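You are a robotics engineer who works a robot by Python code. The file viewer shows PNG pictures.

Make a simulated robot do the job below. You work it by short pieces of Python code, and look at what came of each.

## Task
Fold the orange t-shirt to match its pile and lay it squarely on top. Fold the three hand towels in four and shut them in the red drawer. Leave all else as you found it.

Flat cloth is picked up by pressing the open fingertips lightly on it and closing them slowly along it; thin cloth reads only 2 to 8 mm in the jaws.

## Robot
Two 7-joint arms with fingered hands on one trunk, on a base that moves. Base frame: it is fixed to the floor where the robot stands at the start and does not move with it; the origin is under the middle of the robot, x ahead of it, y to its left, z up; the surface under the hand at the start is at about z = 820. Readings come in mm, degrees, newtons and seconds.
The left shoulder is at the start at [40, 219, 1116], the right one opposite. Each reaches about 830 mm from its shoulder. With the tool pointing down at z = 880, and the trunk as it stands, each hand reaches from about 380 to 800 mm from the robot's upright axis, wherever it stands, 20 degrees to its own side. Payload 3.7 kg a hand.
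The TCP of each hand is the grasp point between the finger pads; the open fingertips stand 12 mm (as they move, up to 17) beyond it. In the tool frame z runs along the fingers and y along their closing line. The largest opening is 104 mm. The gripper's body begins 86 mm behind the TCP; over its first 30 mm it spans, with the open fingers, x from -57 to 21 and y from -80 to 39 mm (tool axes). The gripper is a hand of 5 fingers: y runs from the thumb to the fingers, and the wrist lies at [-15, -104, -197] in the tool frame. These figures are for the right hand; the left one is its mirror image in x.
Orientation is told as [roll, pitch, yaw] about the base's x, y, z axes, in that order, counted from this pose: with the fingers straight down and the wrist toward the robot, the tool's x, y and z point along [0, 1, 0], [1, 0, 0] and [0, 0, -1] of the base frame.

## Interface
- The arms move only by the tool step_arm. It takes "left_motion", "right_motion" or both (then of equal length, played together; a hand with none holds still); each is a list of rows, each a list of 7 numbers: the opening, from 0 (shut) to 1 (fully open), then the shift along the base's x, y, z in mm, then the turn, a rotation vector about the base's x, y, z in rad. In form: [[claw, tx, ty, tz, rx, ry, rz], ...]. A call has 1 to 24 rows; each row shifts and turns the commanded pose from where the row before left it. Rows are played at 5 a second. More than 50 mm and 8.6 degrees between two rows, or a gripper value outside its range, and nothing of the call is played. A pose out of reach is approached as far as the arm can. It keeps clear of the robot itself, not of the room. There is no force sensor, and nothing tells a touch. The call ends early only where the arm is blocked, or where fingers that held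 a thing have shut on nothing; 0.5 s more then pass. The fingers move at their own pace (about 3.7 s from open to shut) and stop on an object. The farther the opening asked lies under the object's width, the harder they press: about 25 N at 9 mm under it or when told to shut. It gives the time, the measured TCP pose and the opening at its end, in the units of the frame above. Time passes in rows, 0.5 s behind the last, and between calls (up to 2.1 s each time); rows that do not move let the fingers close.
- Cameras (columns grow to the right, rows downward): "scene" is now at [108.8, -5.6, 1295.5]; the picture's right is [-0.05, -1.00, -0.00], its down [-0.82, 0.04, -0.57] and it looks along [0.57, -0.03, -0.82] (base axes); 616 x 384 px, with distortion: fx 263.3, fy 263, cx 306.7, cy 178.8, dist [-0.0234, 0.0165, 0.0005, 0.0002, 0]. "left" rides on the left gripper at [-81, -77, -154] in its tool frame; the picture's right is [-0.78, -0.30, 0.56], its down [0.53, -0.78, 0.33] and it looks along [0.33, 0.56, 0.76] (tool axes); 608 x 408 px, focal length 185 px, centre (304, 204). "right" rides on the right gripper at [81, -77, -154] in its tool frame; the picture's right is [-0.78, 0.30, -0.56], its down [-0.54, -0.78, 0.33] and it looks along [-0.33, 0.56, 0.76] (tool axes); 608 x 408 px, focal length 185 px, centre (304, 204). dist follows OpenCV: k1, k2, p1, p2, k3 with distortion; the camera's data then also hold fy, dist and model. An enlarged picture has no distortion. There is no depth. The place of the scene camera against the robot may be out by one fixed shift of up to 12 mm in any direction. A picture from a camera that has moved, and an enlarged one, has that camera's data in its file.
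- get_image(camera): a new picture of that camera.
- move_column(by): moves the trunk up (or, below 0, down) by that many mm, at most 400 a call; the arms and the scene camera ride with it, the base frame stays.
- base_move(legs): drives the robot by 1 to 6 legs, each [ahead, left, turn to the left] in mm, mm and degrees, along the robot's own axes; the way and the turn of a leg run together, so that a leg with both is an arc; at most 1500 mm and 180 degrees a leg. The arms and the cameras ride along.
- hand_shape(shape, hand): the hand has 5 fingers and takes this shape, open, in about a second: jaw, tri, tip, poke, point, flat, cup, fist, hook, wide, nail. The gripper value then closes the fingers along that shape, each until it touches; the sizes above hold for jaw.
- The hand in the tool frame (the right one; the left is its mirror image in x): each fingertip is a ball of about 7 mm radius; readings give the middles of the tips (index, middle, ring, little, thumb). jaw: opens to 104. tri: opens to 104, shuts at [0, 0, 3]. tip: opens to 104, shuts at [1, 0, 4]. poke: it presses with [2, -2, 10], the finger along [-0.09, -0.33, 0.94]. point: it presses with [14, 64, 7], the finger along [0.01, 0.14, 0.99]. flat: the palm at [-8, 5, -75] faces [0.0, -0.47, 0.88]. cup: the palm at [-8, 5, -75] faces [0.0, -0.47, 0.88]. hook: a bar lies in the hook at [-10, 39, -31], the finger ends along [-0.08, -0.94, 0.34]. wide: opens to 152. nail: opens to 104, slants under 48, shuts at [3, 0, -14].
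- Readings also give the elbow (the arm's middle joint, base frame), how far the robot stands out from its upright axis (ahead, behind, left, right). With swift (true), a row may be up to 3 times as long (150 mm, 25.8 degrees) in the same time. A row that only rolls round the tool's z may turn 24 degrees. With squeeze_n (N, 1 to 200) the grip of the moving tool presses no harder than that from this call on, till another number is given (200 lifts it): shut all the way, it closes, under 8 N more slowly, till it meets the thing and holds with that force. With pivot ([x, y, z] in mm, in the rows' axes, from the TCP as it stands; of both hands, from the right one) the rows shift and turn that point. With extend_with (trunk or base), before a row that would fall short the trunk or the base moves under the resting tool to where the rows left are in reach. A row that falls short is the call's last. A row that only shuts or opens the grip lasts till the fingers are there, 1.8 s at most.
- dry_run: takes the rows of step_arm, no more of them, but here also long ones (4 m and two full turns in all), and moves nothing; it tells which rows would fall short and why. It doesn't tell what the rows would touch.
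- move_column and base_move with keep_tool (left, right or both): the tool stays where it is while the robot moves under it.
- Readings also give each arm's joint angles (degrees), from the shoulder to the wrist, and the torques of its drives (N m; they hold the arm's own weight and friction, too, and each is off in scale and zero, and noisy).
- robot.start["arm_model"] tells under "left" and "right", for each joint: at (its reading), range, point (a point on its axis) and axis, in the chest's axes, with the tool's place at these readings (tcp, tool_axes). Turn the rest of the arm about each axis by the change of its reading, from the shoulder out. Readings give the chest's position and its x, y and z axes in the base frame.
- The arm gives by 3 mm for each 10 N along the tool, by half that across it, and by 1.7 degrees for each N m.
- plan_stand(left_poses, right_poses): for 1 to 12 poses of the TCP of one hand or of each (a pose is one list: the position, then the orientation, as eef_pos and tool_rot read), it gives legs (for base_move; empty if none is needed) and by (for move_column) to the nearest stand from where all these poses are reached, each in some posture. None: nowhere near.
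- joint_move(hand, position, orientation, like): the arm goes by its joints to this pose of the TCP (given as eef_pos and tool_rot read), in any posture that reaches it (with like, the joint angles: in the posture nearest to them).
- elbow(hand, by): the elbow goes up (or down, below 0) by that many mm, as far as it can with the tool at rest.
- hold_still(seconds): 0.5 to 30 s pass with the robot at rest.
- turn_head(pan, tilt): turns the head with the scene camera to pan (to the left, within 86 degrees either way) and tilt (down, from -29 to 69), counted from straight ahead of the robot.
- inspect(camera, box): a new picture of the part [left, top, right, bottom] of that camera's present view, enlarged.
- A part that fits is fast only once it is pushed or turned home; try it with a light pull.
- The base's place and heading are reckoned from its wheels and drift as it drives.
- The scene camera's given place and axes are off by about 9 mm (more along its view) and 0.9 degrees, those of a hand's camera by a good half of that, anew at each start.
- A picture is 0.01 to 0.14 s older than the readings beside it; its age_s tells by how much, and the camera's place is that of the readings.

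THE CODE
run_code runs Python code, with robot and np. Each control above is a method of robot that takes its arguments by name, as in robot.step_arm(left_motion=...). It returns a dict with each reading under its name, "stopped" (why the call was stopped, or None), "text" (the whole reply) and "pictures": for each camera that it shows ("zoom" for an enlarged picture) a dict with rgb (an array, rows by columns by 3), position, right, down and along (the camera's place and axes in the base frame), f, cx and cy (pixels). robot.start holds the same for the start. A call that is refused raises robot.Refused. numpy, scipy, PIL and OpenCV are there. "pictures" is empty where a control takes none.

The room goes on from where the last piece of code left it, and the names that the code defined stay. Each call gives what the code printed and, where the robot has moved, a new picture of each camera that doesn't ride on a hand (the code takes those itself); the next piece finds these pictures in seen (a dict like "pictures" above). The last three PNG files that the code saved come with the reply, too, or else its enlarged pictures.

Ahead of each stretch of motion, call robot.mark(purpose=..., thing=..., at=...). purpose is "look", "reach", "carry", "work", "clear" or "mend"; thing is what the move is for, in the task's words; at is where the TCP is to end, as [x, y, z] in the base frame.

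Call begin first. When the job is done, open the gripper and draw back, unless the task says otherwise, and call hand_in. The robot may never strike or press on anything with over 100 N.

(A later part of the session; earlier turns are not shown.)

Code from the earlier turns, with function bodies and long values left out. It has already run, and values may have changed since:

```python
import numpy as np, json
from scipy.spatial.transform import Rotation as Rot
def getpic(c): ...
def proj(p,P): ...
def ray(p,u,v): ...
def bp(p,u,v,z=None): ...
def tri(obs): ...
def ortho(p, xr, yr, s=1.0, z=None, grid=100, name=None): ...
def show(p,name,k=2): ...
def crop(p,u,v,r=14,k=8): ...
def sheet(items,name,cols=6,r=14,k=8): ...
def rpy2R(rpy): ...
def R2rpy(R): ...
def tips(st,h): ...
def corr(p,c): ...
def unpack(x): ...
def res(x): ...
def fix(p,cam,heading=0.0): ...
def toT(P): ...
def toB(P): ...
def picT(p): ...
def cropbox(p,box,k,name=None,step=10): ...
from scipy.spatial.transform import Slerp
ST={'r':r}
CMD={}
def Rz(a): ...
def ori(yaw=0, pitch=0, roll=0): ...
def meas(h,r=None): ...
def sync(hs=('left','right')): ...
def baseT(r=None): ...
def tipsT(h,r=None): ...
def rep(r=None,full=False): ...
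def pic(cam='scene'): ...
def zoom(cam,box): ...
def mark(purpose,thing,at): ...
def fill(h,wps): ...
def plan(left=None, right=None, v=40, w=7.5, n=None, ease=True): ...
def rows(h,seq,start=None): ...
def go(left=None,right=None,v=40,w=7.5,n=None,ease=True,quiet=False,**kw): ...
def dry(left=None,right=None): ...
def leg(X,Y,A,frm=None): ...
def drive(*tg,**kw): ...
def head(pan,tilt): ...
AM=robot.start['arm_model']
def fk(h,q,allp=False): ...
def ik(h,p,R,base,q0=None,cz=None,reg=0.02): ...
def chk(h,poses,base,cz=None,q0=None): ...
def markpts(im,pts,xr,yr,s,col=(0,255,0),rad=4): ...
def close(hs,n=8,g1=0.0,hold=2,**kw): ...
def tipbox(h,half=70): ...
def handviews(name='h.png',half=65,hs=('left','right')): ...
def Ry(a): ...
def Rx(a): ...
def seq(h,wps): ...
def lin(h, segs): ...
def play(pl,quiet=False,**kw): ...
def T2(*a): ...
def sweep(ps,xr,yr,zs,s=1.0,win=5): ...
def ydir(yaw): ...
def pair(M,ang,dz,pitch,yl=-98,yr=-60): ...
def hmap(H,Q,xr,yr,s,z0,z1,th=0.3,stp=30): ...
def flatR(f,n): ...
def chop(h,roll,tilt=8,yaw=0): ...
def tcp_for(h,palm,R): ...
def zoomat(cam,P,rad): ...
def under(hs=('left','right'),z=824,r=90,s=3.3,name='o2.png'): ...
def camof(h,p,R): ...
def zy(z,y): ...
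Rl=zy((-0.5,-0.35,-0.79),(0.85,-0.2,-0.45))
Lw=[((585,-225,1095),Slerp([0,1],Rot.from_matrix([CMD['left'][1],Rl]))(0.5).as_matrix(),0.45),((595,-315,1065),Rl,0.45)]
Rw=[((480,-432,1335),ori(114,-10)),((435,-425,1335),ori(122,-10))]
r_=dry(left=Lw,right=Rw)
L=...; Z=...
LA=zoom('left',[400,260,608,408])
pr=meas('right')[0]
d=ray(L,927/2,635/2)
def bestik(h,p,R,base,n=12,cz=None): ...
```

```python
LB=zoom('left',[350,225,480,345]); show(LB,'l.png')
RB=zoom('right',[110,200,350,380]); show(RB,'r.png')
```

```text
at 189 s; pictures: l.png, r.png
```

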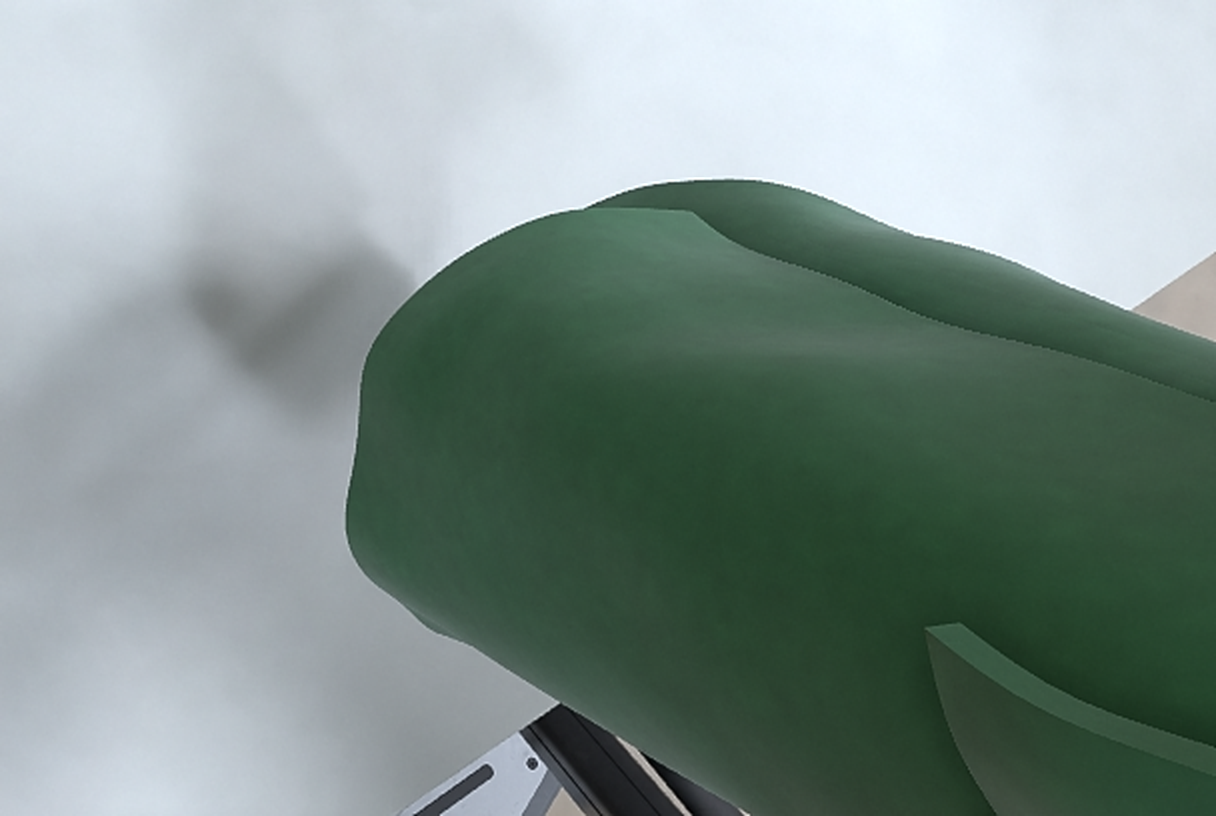

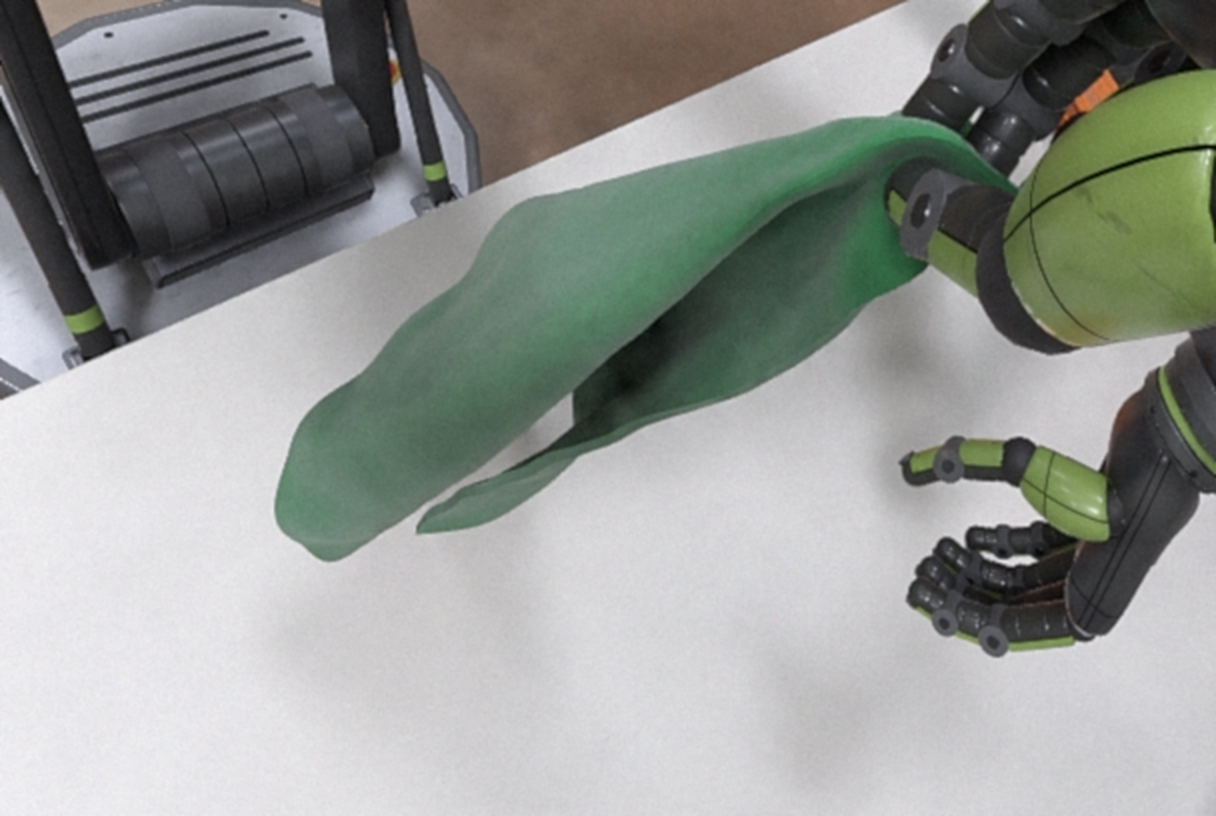

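```python
mark('mend','green hand towel: trail it on the table',(470,-860,865))
Rw=[((480,-415,1322),ori(120,-10)),((490,-450,1285),ori(118,-10)),((485,-600,1165),ori(112,-8)),((475,-750,1020),ori(102,-5)),((470,-860,880),ori(92,-3))]
Lw=[((600,-280,1065),None),((590,-260,1055),Slerp([0,1],Rot.from_matrix([CMD['left'][1],ori(-20,-5)]))(0.2).as_matrix()),((560,-255,1030),Slerp([0,1],Rot.from_matrix([CMD['left'][1],ori(-20,-5)]))(0.6).as_matrix()),((530,-270,1000),ori(-20,-5)),((520,-290,975),ori(-20,-5))]
r_=dry(left=Lw,right=Rw)
if 'every row' in r_['text']:
    go(left=Lw,right=Rw,v=34,w=6)
    head(-12,52)
    Z=zoomat('scene',(480,-600,830),230); show(Z,'z.png')
    L=pic('left'); show(L,'l.png')
```

```text
every row is in reach
left fingertips at the last pose, as now bent (base frame): [[612.0, -136.0, 974.0], [614.0, -119.0, 974.0], [616.0, -102.0, 978.0], [616.0, -88.0, 990.0], [551.0, -127.0, 969.0]]
right fingertips at the last pose, as now bent (base frame): [[689.0, -680.0, 877.0], [706.0, -676.0, 877.0], [723.0, -674.0, 879.0], [736.0, -668.0, 893.0], [698.0, -696.0, 879.0]]
t 194.9 stopped: None base [  40.38 -348.55   -0.1 ] chest z 1229.7
  left T [ 520.4 -292.   975.6] rpy [ -0.3  -5.  -19.7] err [ 0.4 -2.   0.6] w 47.6 tipz [974.5 974.  979.1 990.  970.6] elb [ 327.   46. 1128.]
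  right T [ 469.6 -862.   880.8] rpy [ 0.3 -3.1 92.2] err [-0.4 -2.   0.8] w 8.6 tipz [877.3 877.4 879.9 892.3 879.5] elb [ 248. -829. 1163.]
at 196 s; pictures: scene, z.png, l.png
```

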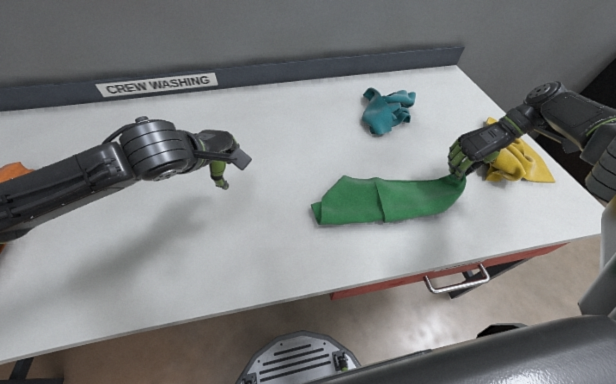

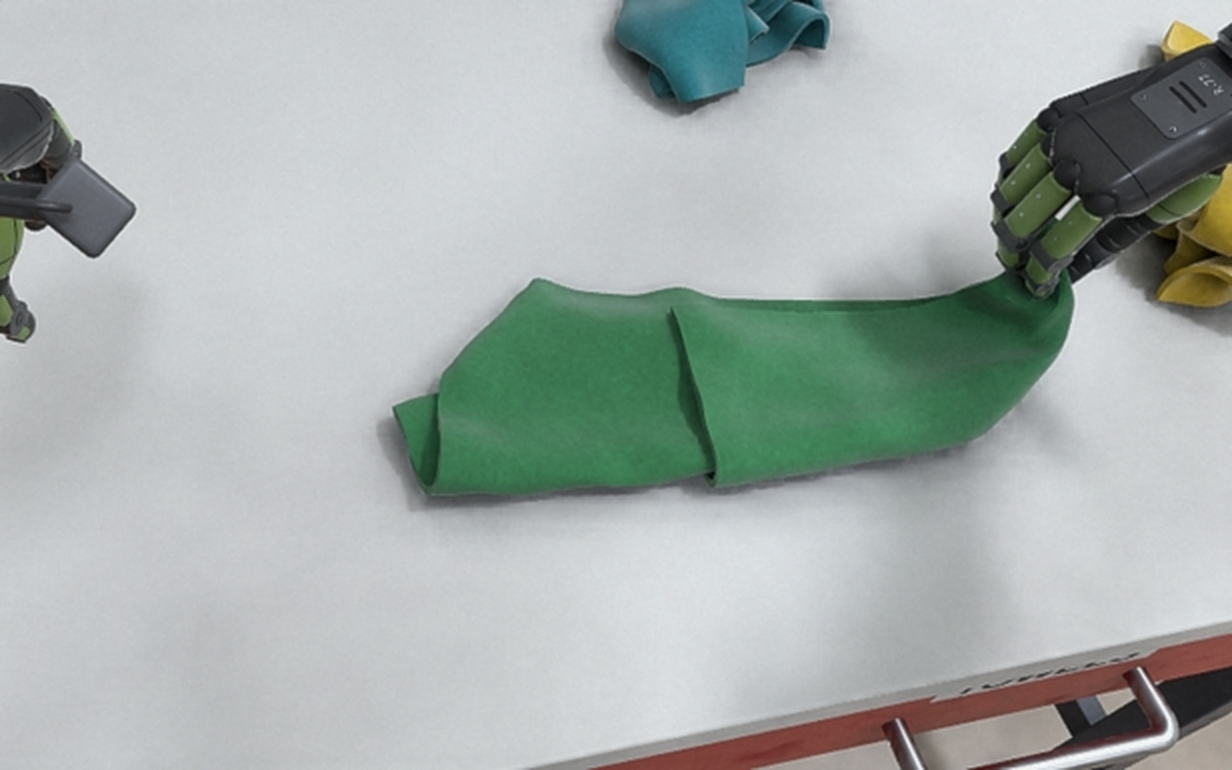

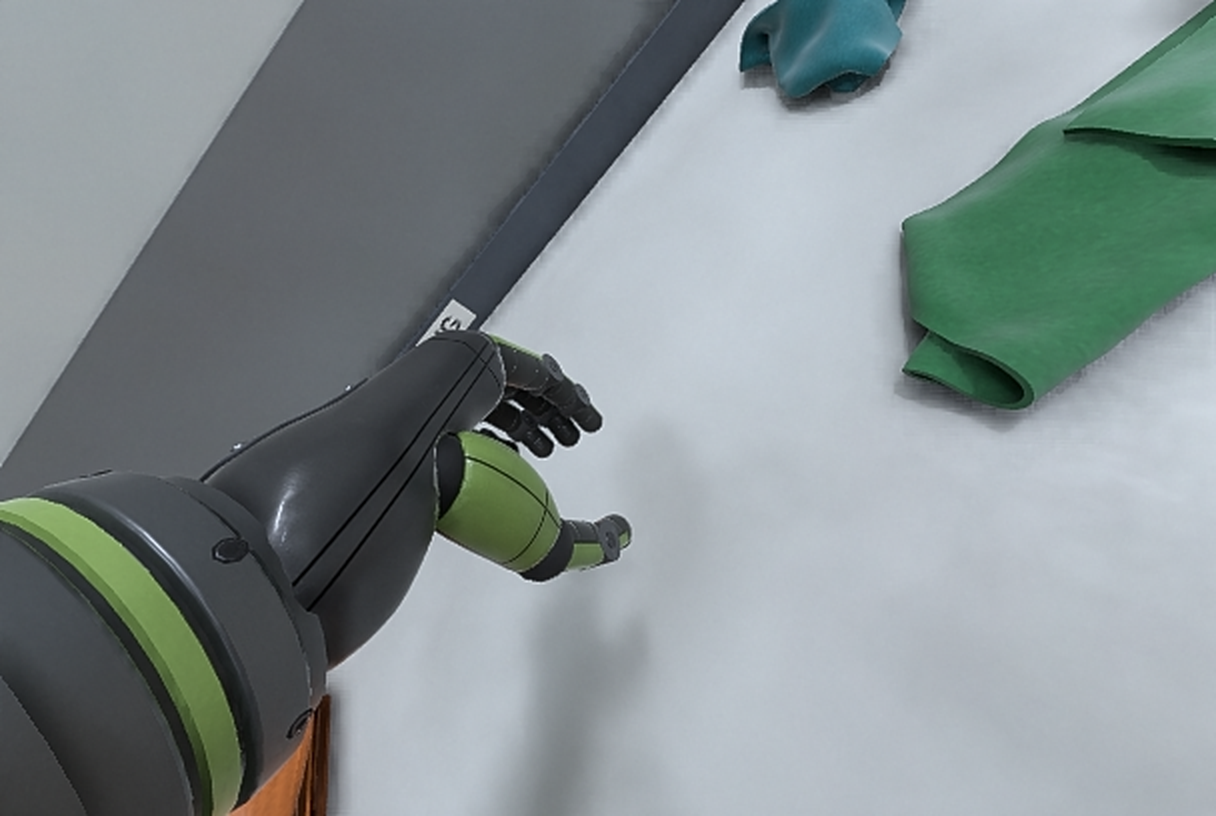

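```python
print('A',T2((Z,672,309),(L,1066,130)),'C',T2((Z,537,278),(L,904,221)),'D',T2((Z,393,407),(L,904,370)))
Z0=Z;L0_=L
mark('mend','green hand towel: reach the top corner',(535,-545,890))
go(left=[((528,-430,935),ori(-65,-15),0.42),((532,-535,895),ori(-90,-22),0.42)],v=30)
L=zoom('left',[230,40,530,300]); show(L,'l.png'); Z=zoomat('scene',(500,-620,835),110); show(Z,'z.png')
```

```text
A (array([ 519., -648.,  847.]), array([1.8, 1.8])) C (array([ 573., -580.,  828.]), array([1.3, 1.3])) D (array([ 495., -467.,  831.]), array([1.2, 1.2]))
t 198.8 stopped: None base [  40.38 -348.55   -0.1 ] chest z 1228.0
  left T [ 531.7 -537.   895.9] rpy [ -0.1 -21.9 -90.1] err [-0.3 -2.   0.9] w 44.5 tipz [902.7 902.8 907.2 918.7 881.3] elb [ 360. -138. 1077.]
  right T [ 469.9 -862.3  880.8] rpy [ 0.2 -3.1 92.2] err [-0.1 -2.3  0.8] w 8.6 tipz [877.3 877.4 880.  892.4 879.5] elb [ 246. -830. 1163.]
at 199 s; pictures: scene, l.png, z.png
```

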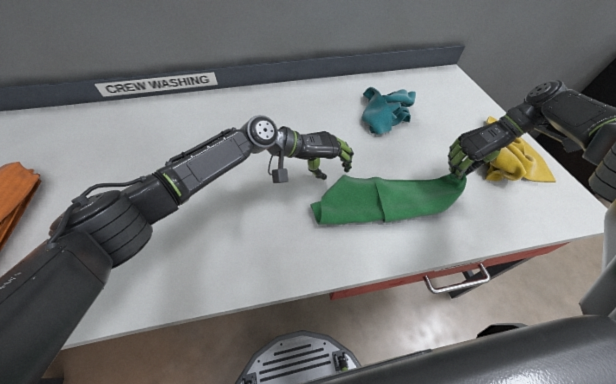

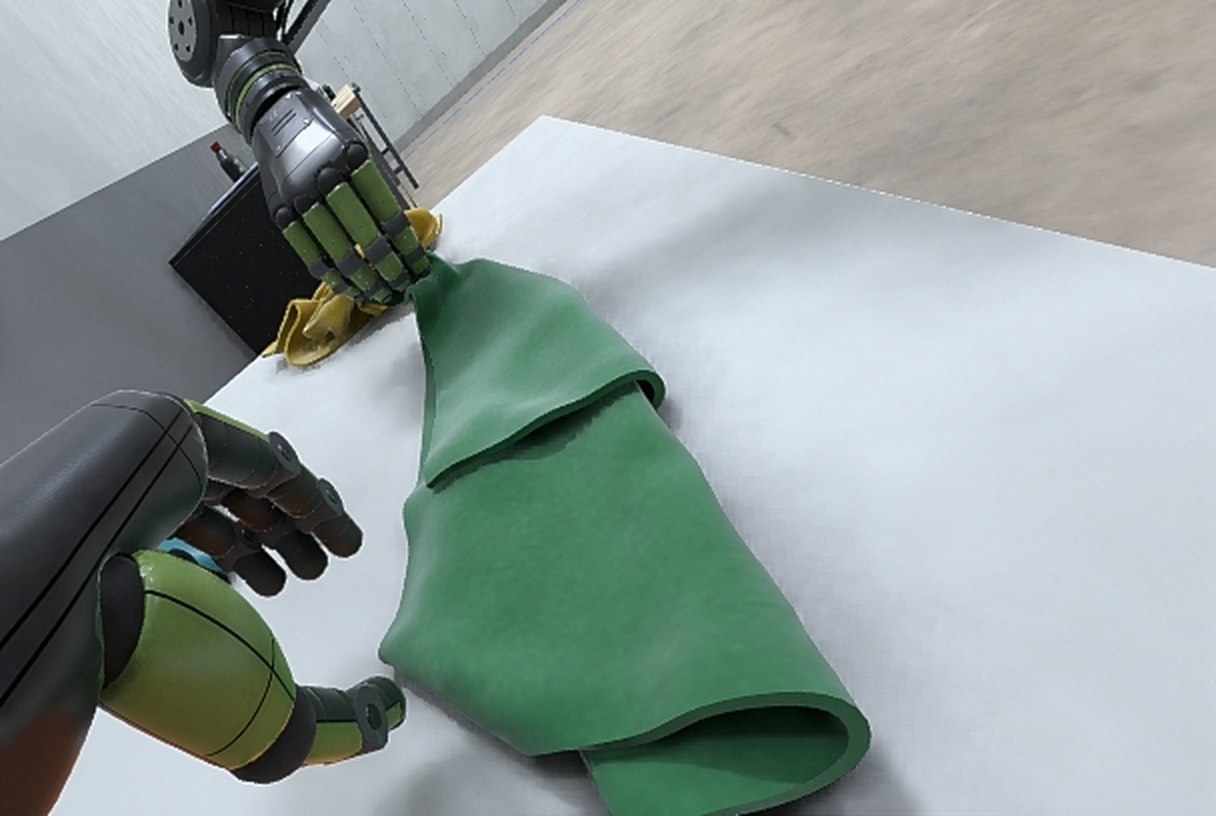

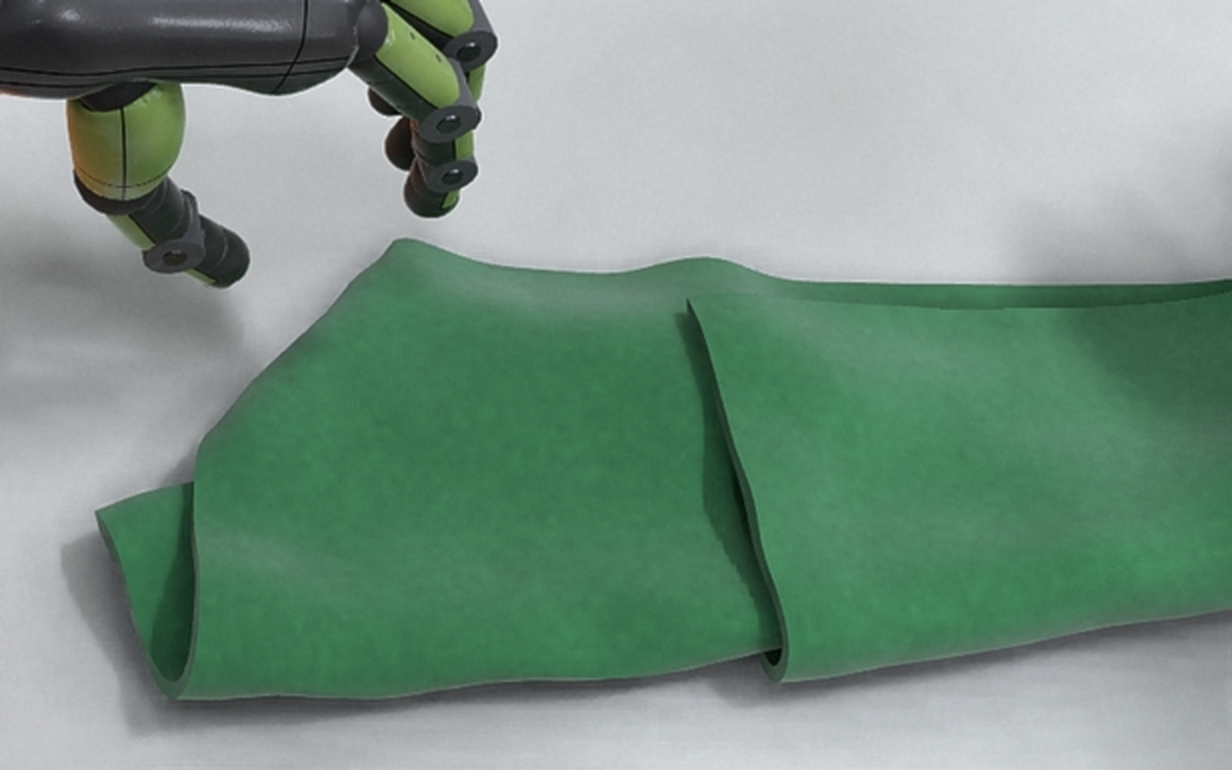

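```python
rep(full=True)
S=pic('scene'); show(S,'s.png',2)
L=pic('left'); show(L,'l.png',2)
import inspect as _i
print(tipsT('left'))
```

```text
t 198.8 stopped: None base [  40.38 -348.55   -0.1 ] chest z 1228.0
  left T [ 531.7 -537.   895.9] rpy [ -0.1 -21.9 -90.1] err [-0.3 -2.   0.9] w 44.5 tipz [902.7 902.8 907.2 918.7 881.3] elb [ 360. -138. 1077.]
    q [60.5, 1.9, -75.3, 58.4, 106.1, -42.8, -59.7] tq [16.81, -2.33, 4.92, 3.27, 0.42, 0.67, 0.07] tips [[-5.5, 28.5, 4.1], [11.1, 29.2, 4.3], [28.6, 30.2, -0.1], [43.2, 31.2, -12.1], [0.0, -30.2, 3.6]]
  right T [ 469.9 -862.3  880.8] rpy [ 0.2 -3.1 92.2] err [-0.1 -2.3  0.8] w 8.6 tipz [877.3 877.4 880.  892.4 879.5] elb [ 246. -830. 1163.]
    q [68.0, 59.6, -86.5, 34.3, 131.1, -93.5, -123.4] tq [13.11, 5.82, 2.98, -0.52, 0.62, -0.46, -0.01] tips [[6.3, 11.9, 4.2], [-11.0, 10.2, 3.9], [-28.1, 6.9, 1.1], [-41.9, 8.5, -11.3], [2.1, -5.7, 1.0]]
[[ 526.13 -564.95  902.73]
 [ 542.73 -565.72  902.78]
 [ 560.24 -565.04  907.21]
 [ 574.86 -561.53  918.69]
 [ 531.72 -510.31  881.3 ]]
at 199 s; pictures: s.png, l.png
```

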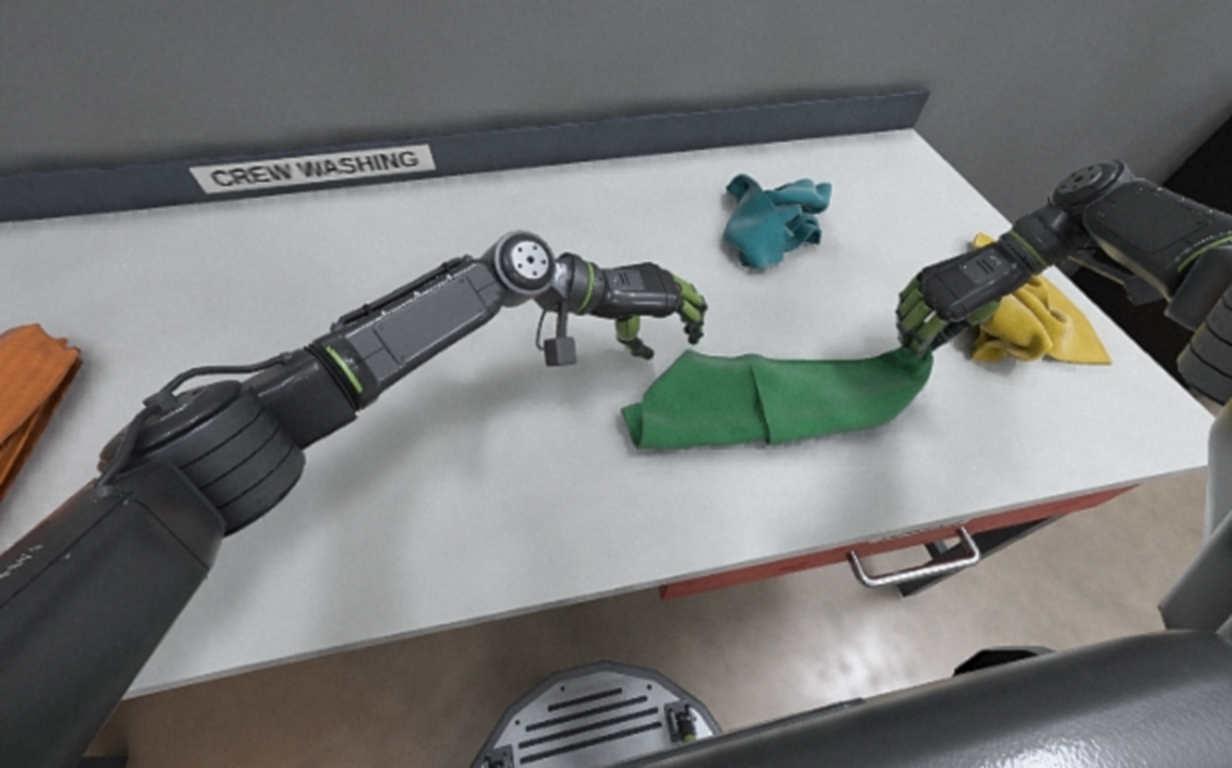

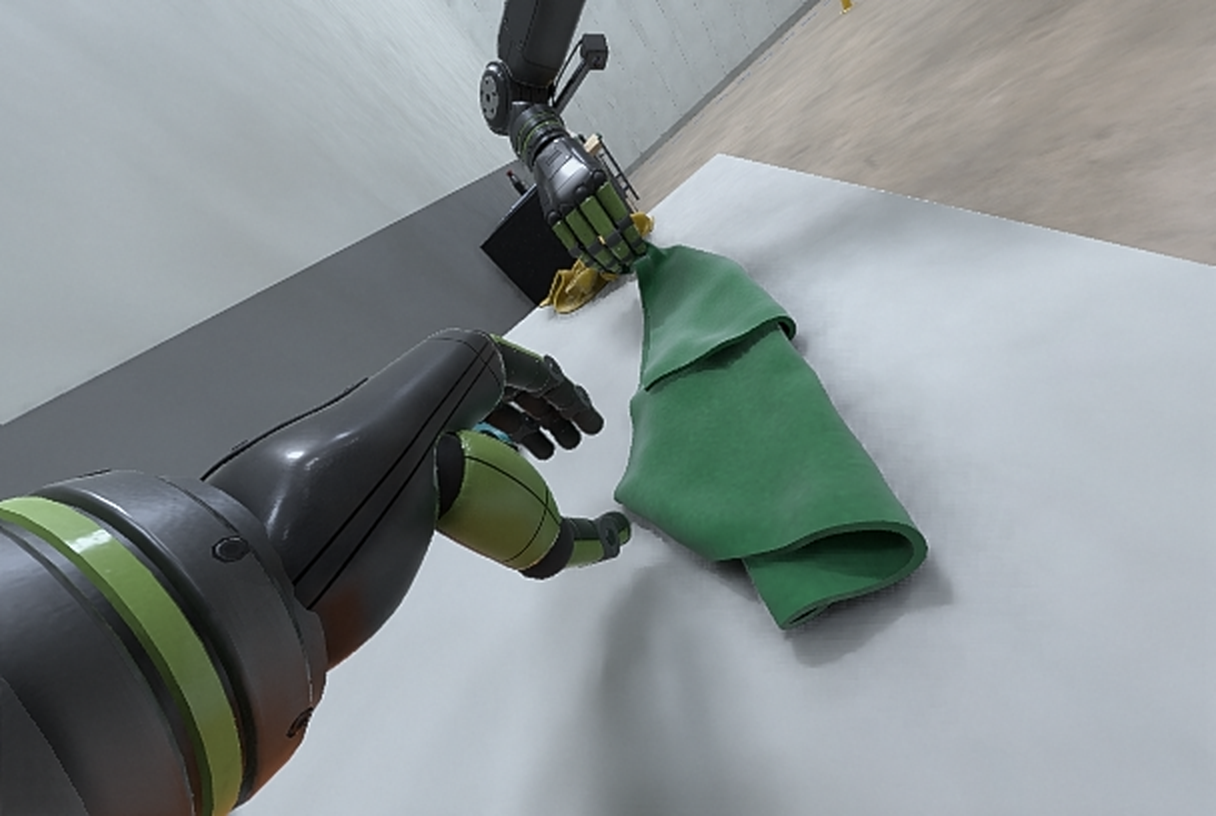

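```python
L=zoomat('left',np.array([495,-650,845.]),90); show(L,'l.png',2)
Z=zoomat('scene',np.array([495,-650,845.]),130); show(Z,'s.png',2)
```

```text
at 199 s; pictures: l.png, s.png
```

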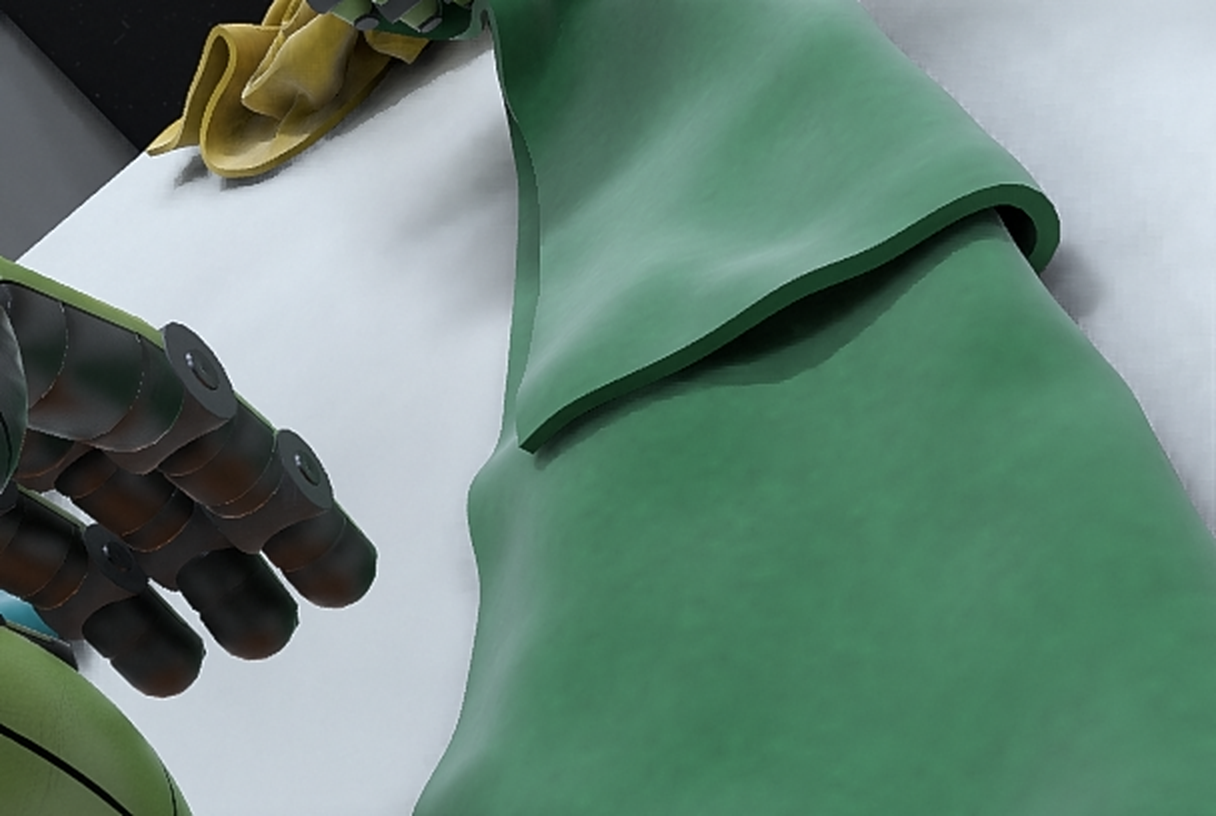

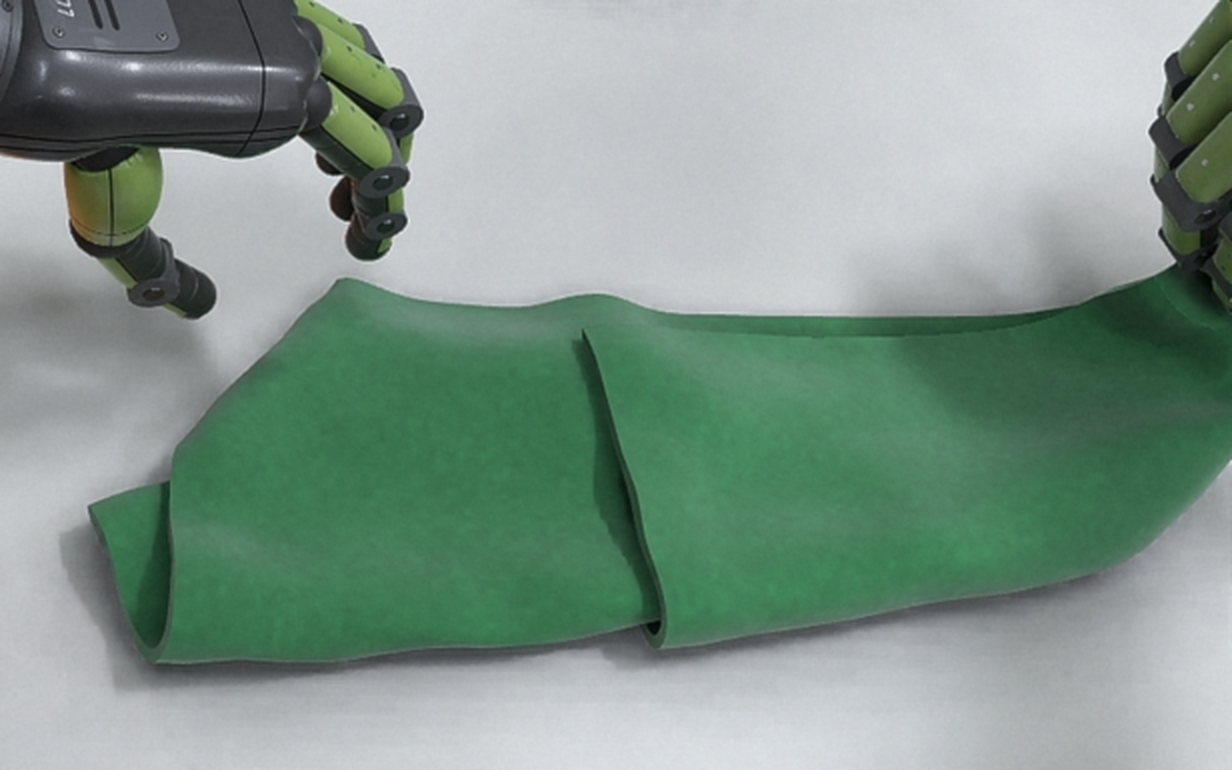

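```python
print('A',T2((L,524,447),(Z,584,331)))
# edge polyline in the two views
eL=np.array([(524,447),(565,412),(640,372),(720,330),(780,292),(860,255),(940,210),(1000,186)])/2
eZ=np.array([(587,333),(600,372),(612,415),(628,465),(642,520),(655,575),(664,615)])/2
from scipy.interpolate import interp1d
tt=np.linspace(0,len(eZ)-1,200); dZ=interp1d(range(len(eZ)),eZ,axis=0)(tt)
for u,v in eL:
    best=min(((tri([(L,u,v),(Z,a,b)])) for a,b in dZ),key=lambda t:np.sum(t[1]))
    print(np.round(best[0]),np.round(best[1],1))
print('shadow/lower',T2((L,535,465),(Z,574,340)))
print('bump',T2((L,470,490),(Z,598,294)))
```

```text
A (array([ 513., -643.,  854.]), array([0.1, 0.1]))
[ 513. -645.  853.] [0.2 0.2]
[ 500. -642.  857.] [0. 0.]
[ 483. -640.  856.] [0.1 0.1]
[ 465. -638.  855.] [0.1 0.1]
[ 451. -636.  856.] [0.1 0.1]
[ 435. -633.  854.] [0. 0.]
[ 420. -630.  855.] [0.1 0.1]
[ 409. -629.  853.] [0.1 0.1]
shadow/lower (array([ 513., -641.,  850.]), array([0.1, 0.1]))
bump (array([ 535., -660.,  842.]), array([0.7, 0.7]))
at 199 s; pictures: none, as the robot has not moved
```

```python
from PIL import Image, ImageDraw
def overlay(p,pts,name,k=2,r=None):
    im=Image.fromarray(p['rgb']).resize((p['rgb'].shape[1]*k,p['rgb'].shape[0]*k),Image.LANCZOS); d=ImageDraw.Draw(im)
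    for P in pts:
        uv=np.ravel(proj(p,np.array(P,float)))[:2]*k
        d.ellipse([uv[0]-4,uv[1]-4,uv[0]+4,uv[1]+4],outline=(255,0,0),width=2)
    im.save(name)
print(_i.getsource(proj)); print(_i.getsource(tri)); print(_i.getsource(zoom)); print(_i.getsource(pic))
overlay(Z,list(tipsT('left'))+[(519,-648,847),(513,-643,854)],'s.png')
L2=zoomat('left',np.array([530,-570,860.]),100)
overlay(L2,list(tipsT('left'))+[(519,-648,847),(513,-643,854)],'l.png')
```

```text
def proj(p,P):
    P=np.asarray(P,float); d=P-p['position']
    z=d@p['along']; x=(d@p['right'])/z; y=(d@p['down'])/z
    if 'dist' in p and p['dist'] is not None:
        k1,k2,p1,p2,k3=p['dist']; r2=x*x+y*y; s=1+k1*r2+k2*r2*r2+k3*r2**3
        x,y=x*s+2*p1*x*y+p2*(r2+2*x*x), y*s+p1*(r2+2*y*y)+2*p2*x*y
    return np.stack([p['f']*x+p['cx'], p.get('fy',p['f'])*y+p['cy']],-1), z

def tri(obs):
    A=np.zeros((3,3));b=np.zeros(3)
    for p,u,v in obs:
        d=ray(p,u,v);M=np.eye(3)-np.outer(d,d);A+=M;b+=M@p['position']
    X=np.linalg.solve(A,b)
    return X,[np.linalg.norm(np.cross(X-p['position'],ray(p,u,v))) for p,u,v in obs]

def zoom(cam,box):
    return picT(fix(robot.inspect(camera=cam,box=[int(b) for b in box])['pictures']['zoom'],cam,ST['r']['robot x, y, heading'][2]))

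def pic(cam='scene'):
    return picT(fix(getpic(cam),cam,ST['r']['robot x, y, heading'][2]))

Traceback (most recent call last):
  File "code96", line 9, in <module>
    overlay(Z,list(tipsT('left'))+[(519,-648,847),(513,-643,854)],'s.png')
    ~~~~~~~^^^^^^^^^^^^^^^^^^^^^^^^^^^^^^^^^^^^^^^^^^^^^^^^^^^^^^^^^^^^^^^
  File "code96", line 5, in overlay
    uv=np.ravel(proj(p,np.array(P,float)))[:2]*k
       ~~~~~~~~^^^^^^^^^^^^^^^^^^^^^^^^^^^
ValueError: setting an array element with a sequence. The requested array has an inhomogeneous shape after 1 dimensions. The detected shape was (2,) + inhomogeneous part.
at 199 s; pictures: none, as the robot has not moved
```

```python
def overlay(p,pts,name,k=2):
    im=Image.fromarray(p['rgb']).resize((p['rgb'].shape[1]*k,p['rgb'].shape[0]*k),Image.LANCZOS); d=ImageDraw.Draw(im)
    for P in pts:
        uv=proj(p,np.array(P,float))[0]*k
        d.ellipse([uv[0]-4,uv[1]-4,uv[0]+4,uv[1]+4],outline=(255,0,0),width=2)
    im.save(name)
overlay(Z,list(tipsT('left'))+[(519,-648,847),(513,-643,854)],'s.png')
L2=zoomat('left',np.array([530,-570,860.]),100)
overlay(L2,list(tipsT('left'))+[(519,-648,847),(513,-643,854)],'l.png')
print(Z['position'],L2['position'])
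```

```text
[ 142.   -374.22 1406.03] [ 448.45 -408.46 1008.15]
at 199 s; pictures: s.png, l.png
```

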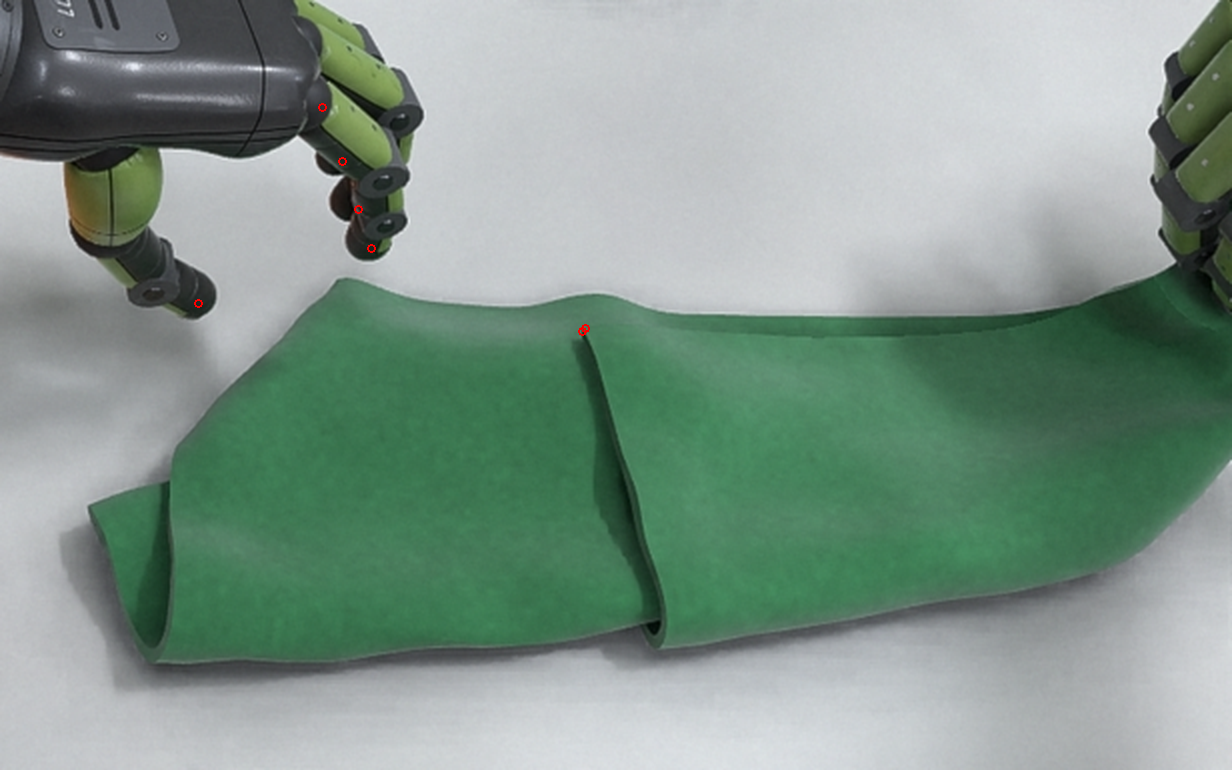

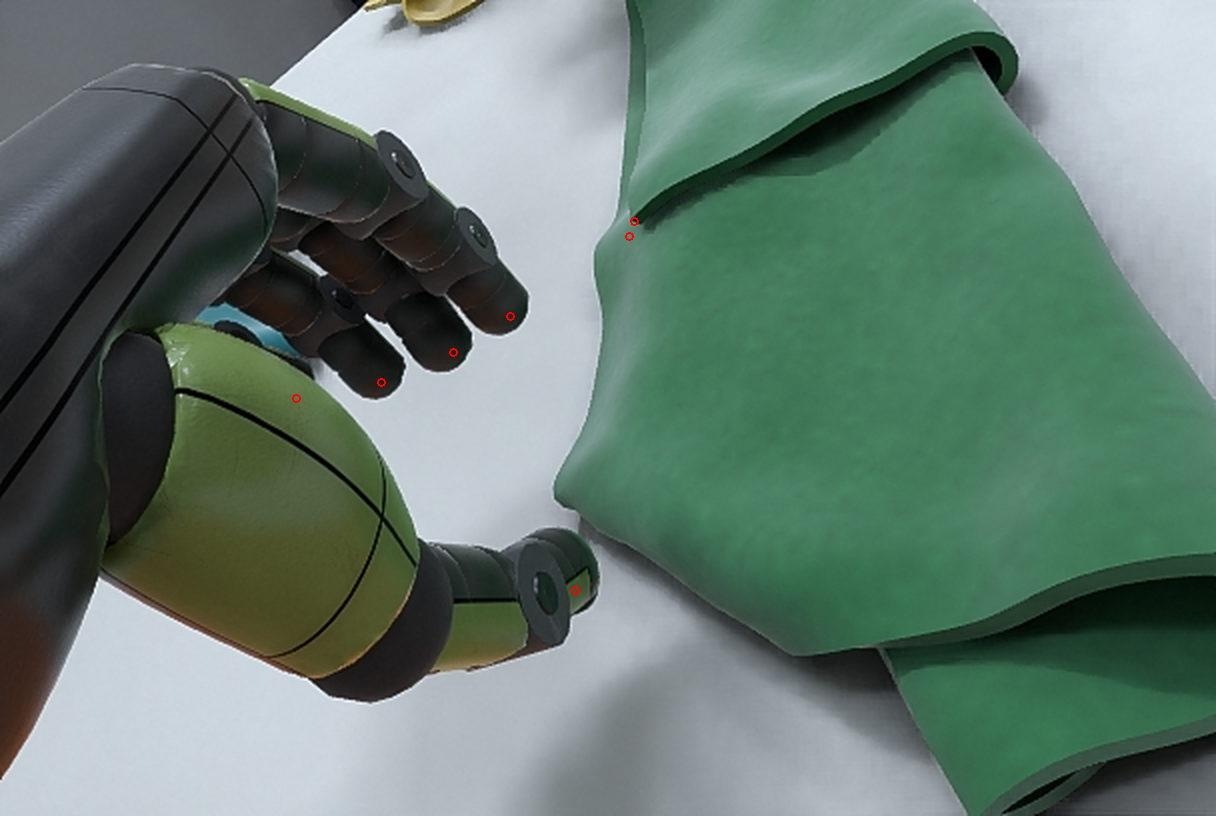

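```python
def th_tool(g): return np.array([0,-(8+52*g),3.5])
def at_thumb(P,R,g): return np.array(P,float)-R@th_tool(g)
R=ori(-88,-30); g=0.42
print(R.round(2), at_thumb((532,-510,881),ori(-90,-22),.42))
p1=at_thumb((466,-622,849),R,g)
print(p1)
mark('reach','green towel',p1)
go(left=[(at_thumb((480,-590,868),R,g),R,g),(p1,R,g)],v=25)
print(tipsT('left').round(0))
L=zoomat('left',np.array([475,-645,850.]),70); show(L,'l.png',2)
Z=zoomat('scene',np.array([480,-650,845.]),100); show(Z,'s.png',2)
```

```text
[[ 1.    0.03  0.02]
 [ 0.03 -0.87 -0.5 ]
 [ 0.    0.5  -0.87]] [ 532.   -536.36  895.42]
[ 466.84 -646.08  866.95]
t 200.8 stopped: None base [  40.38 -348.55   -0.1 ] chest z 1227.8
  left T [ 467.  -647.7  867.2] rpy [ -0.3 -30.2 -87.9] err [ 0.2 -1.7  0.2] w 44.5 tipz [878.  878.1 882.3 893.2 848.9] elb [ 334. -204. 1052.]
  right T [ 469.6 -862.6  880.3] rpy [ 0.3 -3.1 92.2] err [-0.4 -2.6  0.3] w 8.6 tipz [876.8 876.9 879.4 891.8 879. ] elb [ 247. -830. 1163.]
[[ 462. -675.  878.]
 [ 479. -675.  878.]
 [ 497. -673.  882.]
 [ 511. -667.  893.]
 [ 466. -623.  849.]]
at 201 s; pictures: scene, l.png, s.png
```

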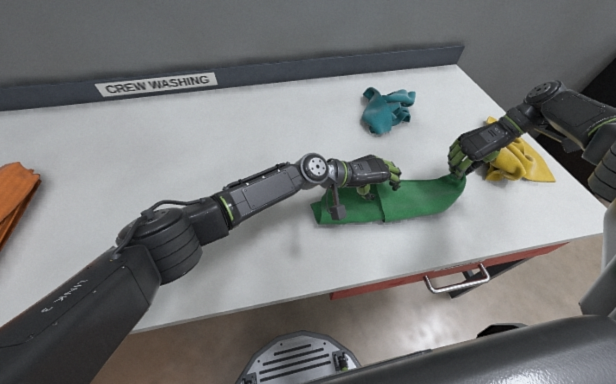

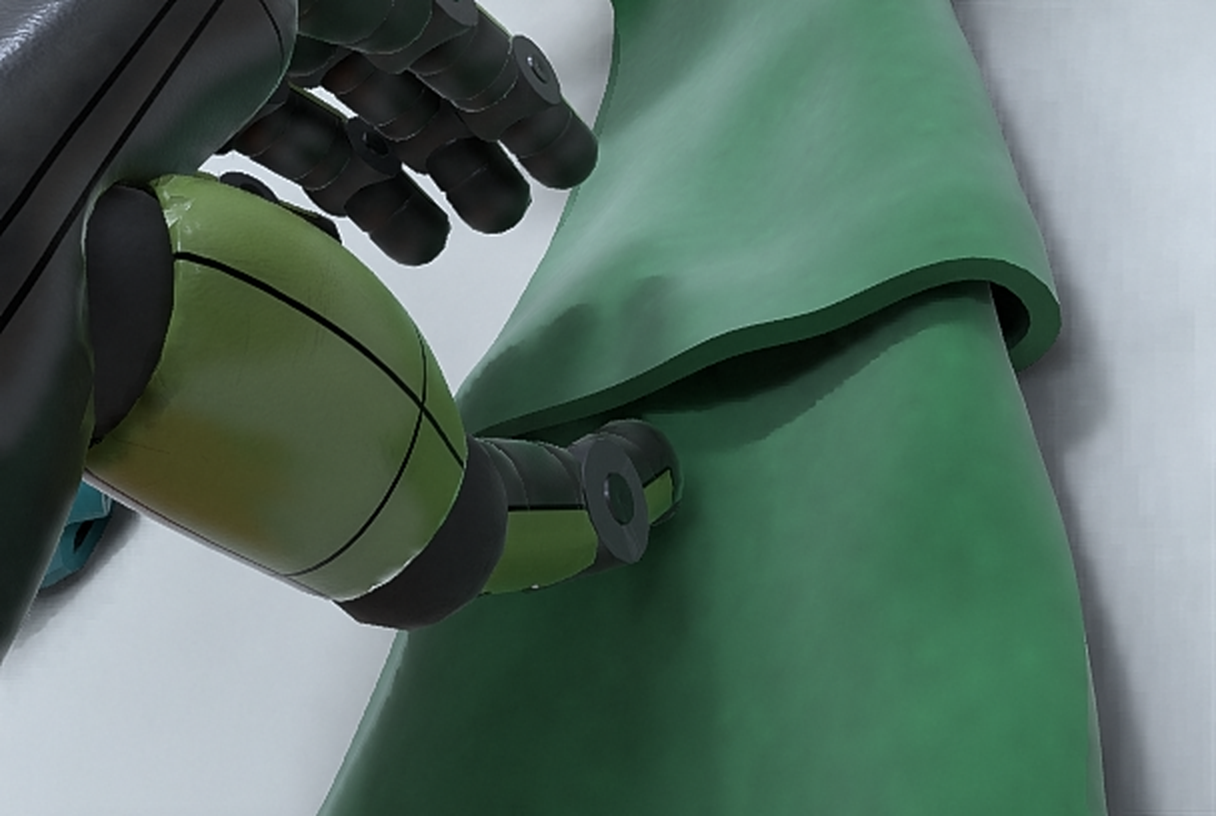

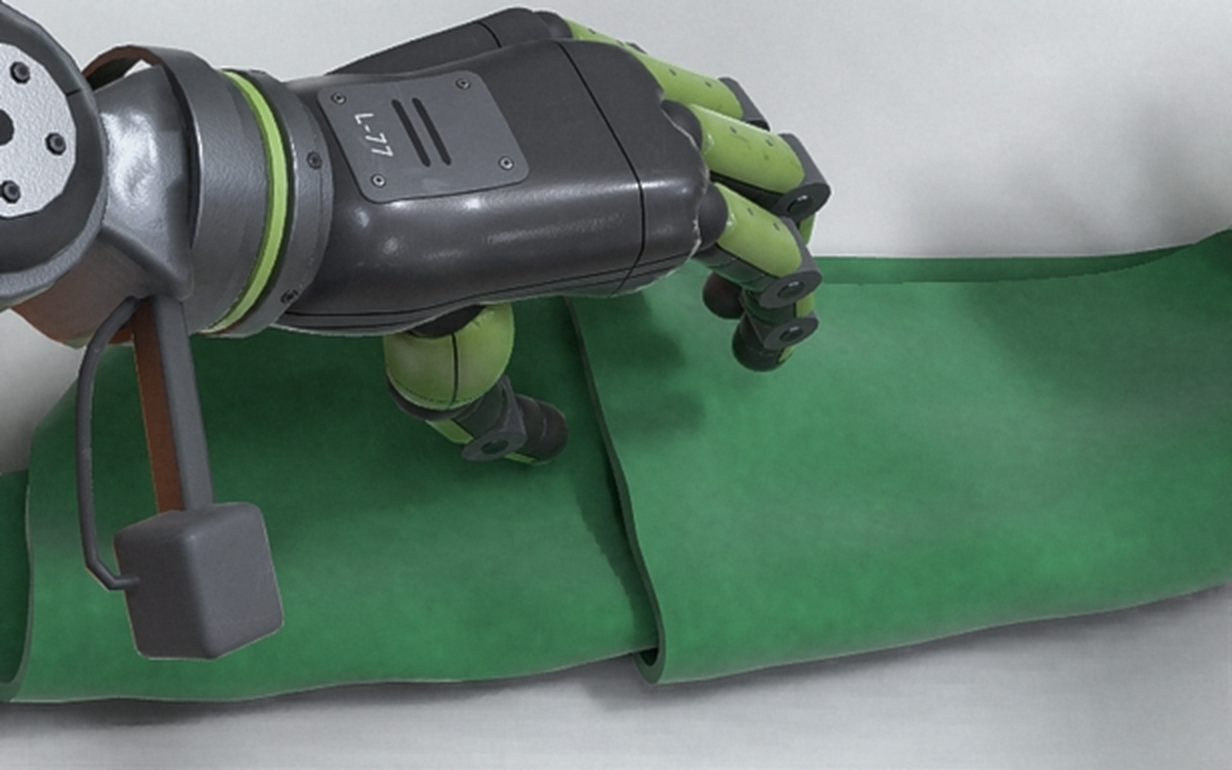

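```python
R=CMD['left'][1]; g=CMD['left'][2]
play({'left':lin('left',[(at_thumb((463,-640,845),R,g),R,g,2),(at_thumb((465,-656,845),R,g),R,g,2),(at_thumb((482,-664,851),R,g),R,g,2)])})
print(tipsT('left').round(0))
L=zoomat('left',np.array([485,-665,850.]),70); show(L,'l.png',2)
Z=zoomat('scene',np.array([480,-660,845.]),100); show(Z,'s.png',2)
```

```text
NOTE {'left hand out of reach, approached as far as the arm can': "row 5 (row 5: the arm would meet the robot's body; short by 6.0 mm and 0.0 degrees)"}
STOPPED None | chunk 0 of 6
t 202.8 stopped: None base [  40.38 -348.55   -0.1 ] chest z 1228.2
  left T [ 468.8 -683.9  864.4] rpy [ -0.2 -30.2 -87.9] err [-14.    4.2  -4.6] w 44.5 tipz [875.2 875.3 879.6 890.4 846.1] elb [ 320. -253. 1061.]
  right T [ 469.7 -862.8  880.3] rpy [ 0.3 -3.1 92.2] err [-0.3 -2.8  0.3] w 8.6 tipz [876.8 876.9 879.4 891.8 879. ] elb [ 247. -830. 1163.]
[[ 464. -711.  875.]
 [ 481. -711.  875.]
 [ 498. -709.  880.]
 [ 513. -703.  890.]
 [ 468. -660.  846.]]
at 203 s; pictures: scene, l.png, s.png
```

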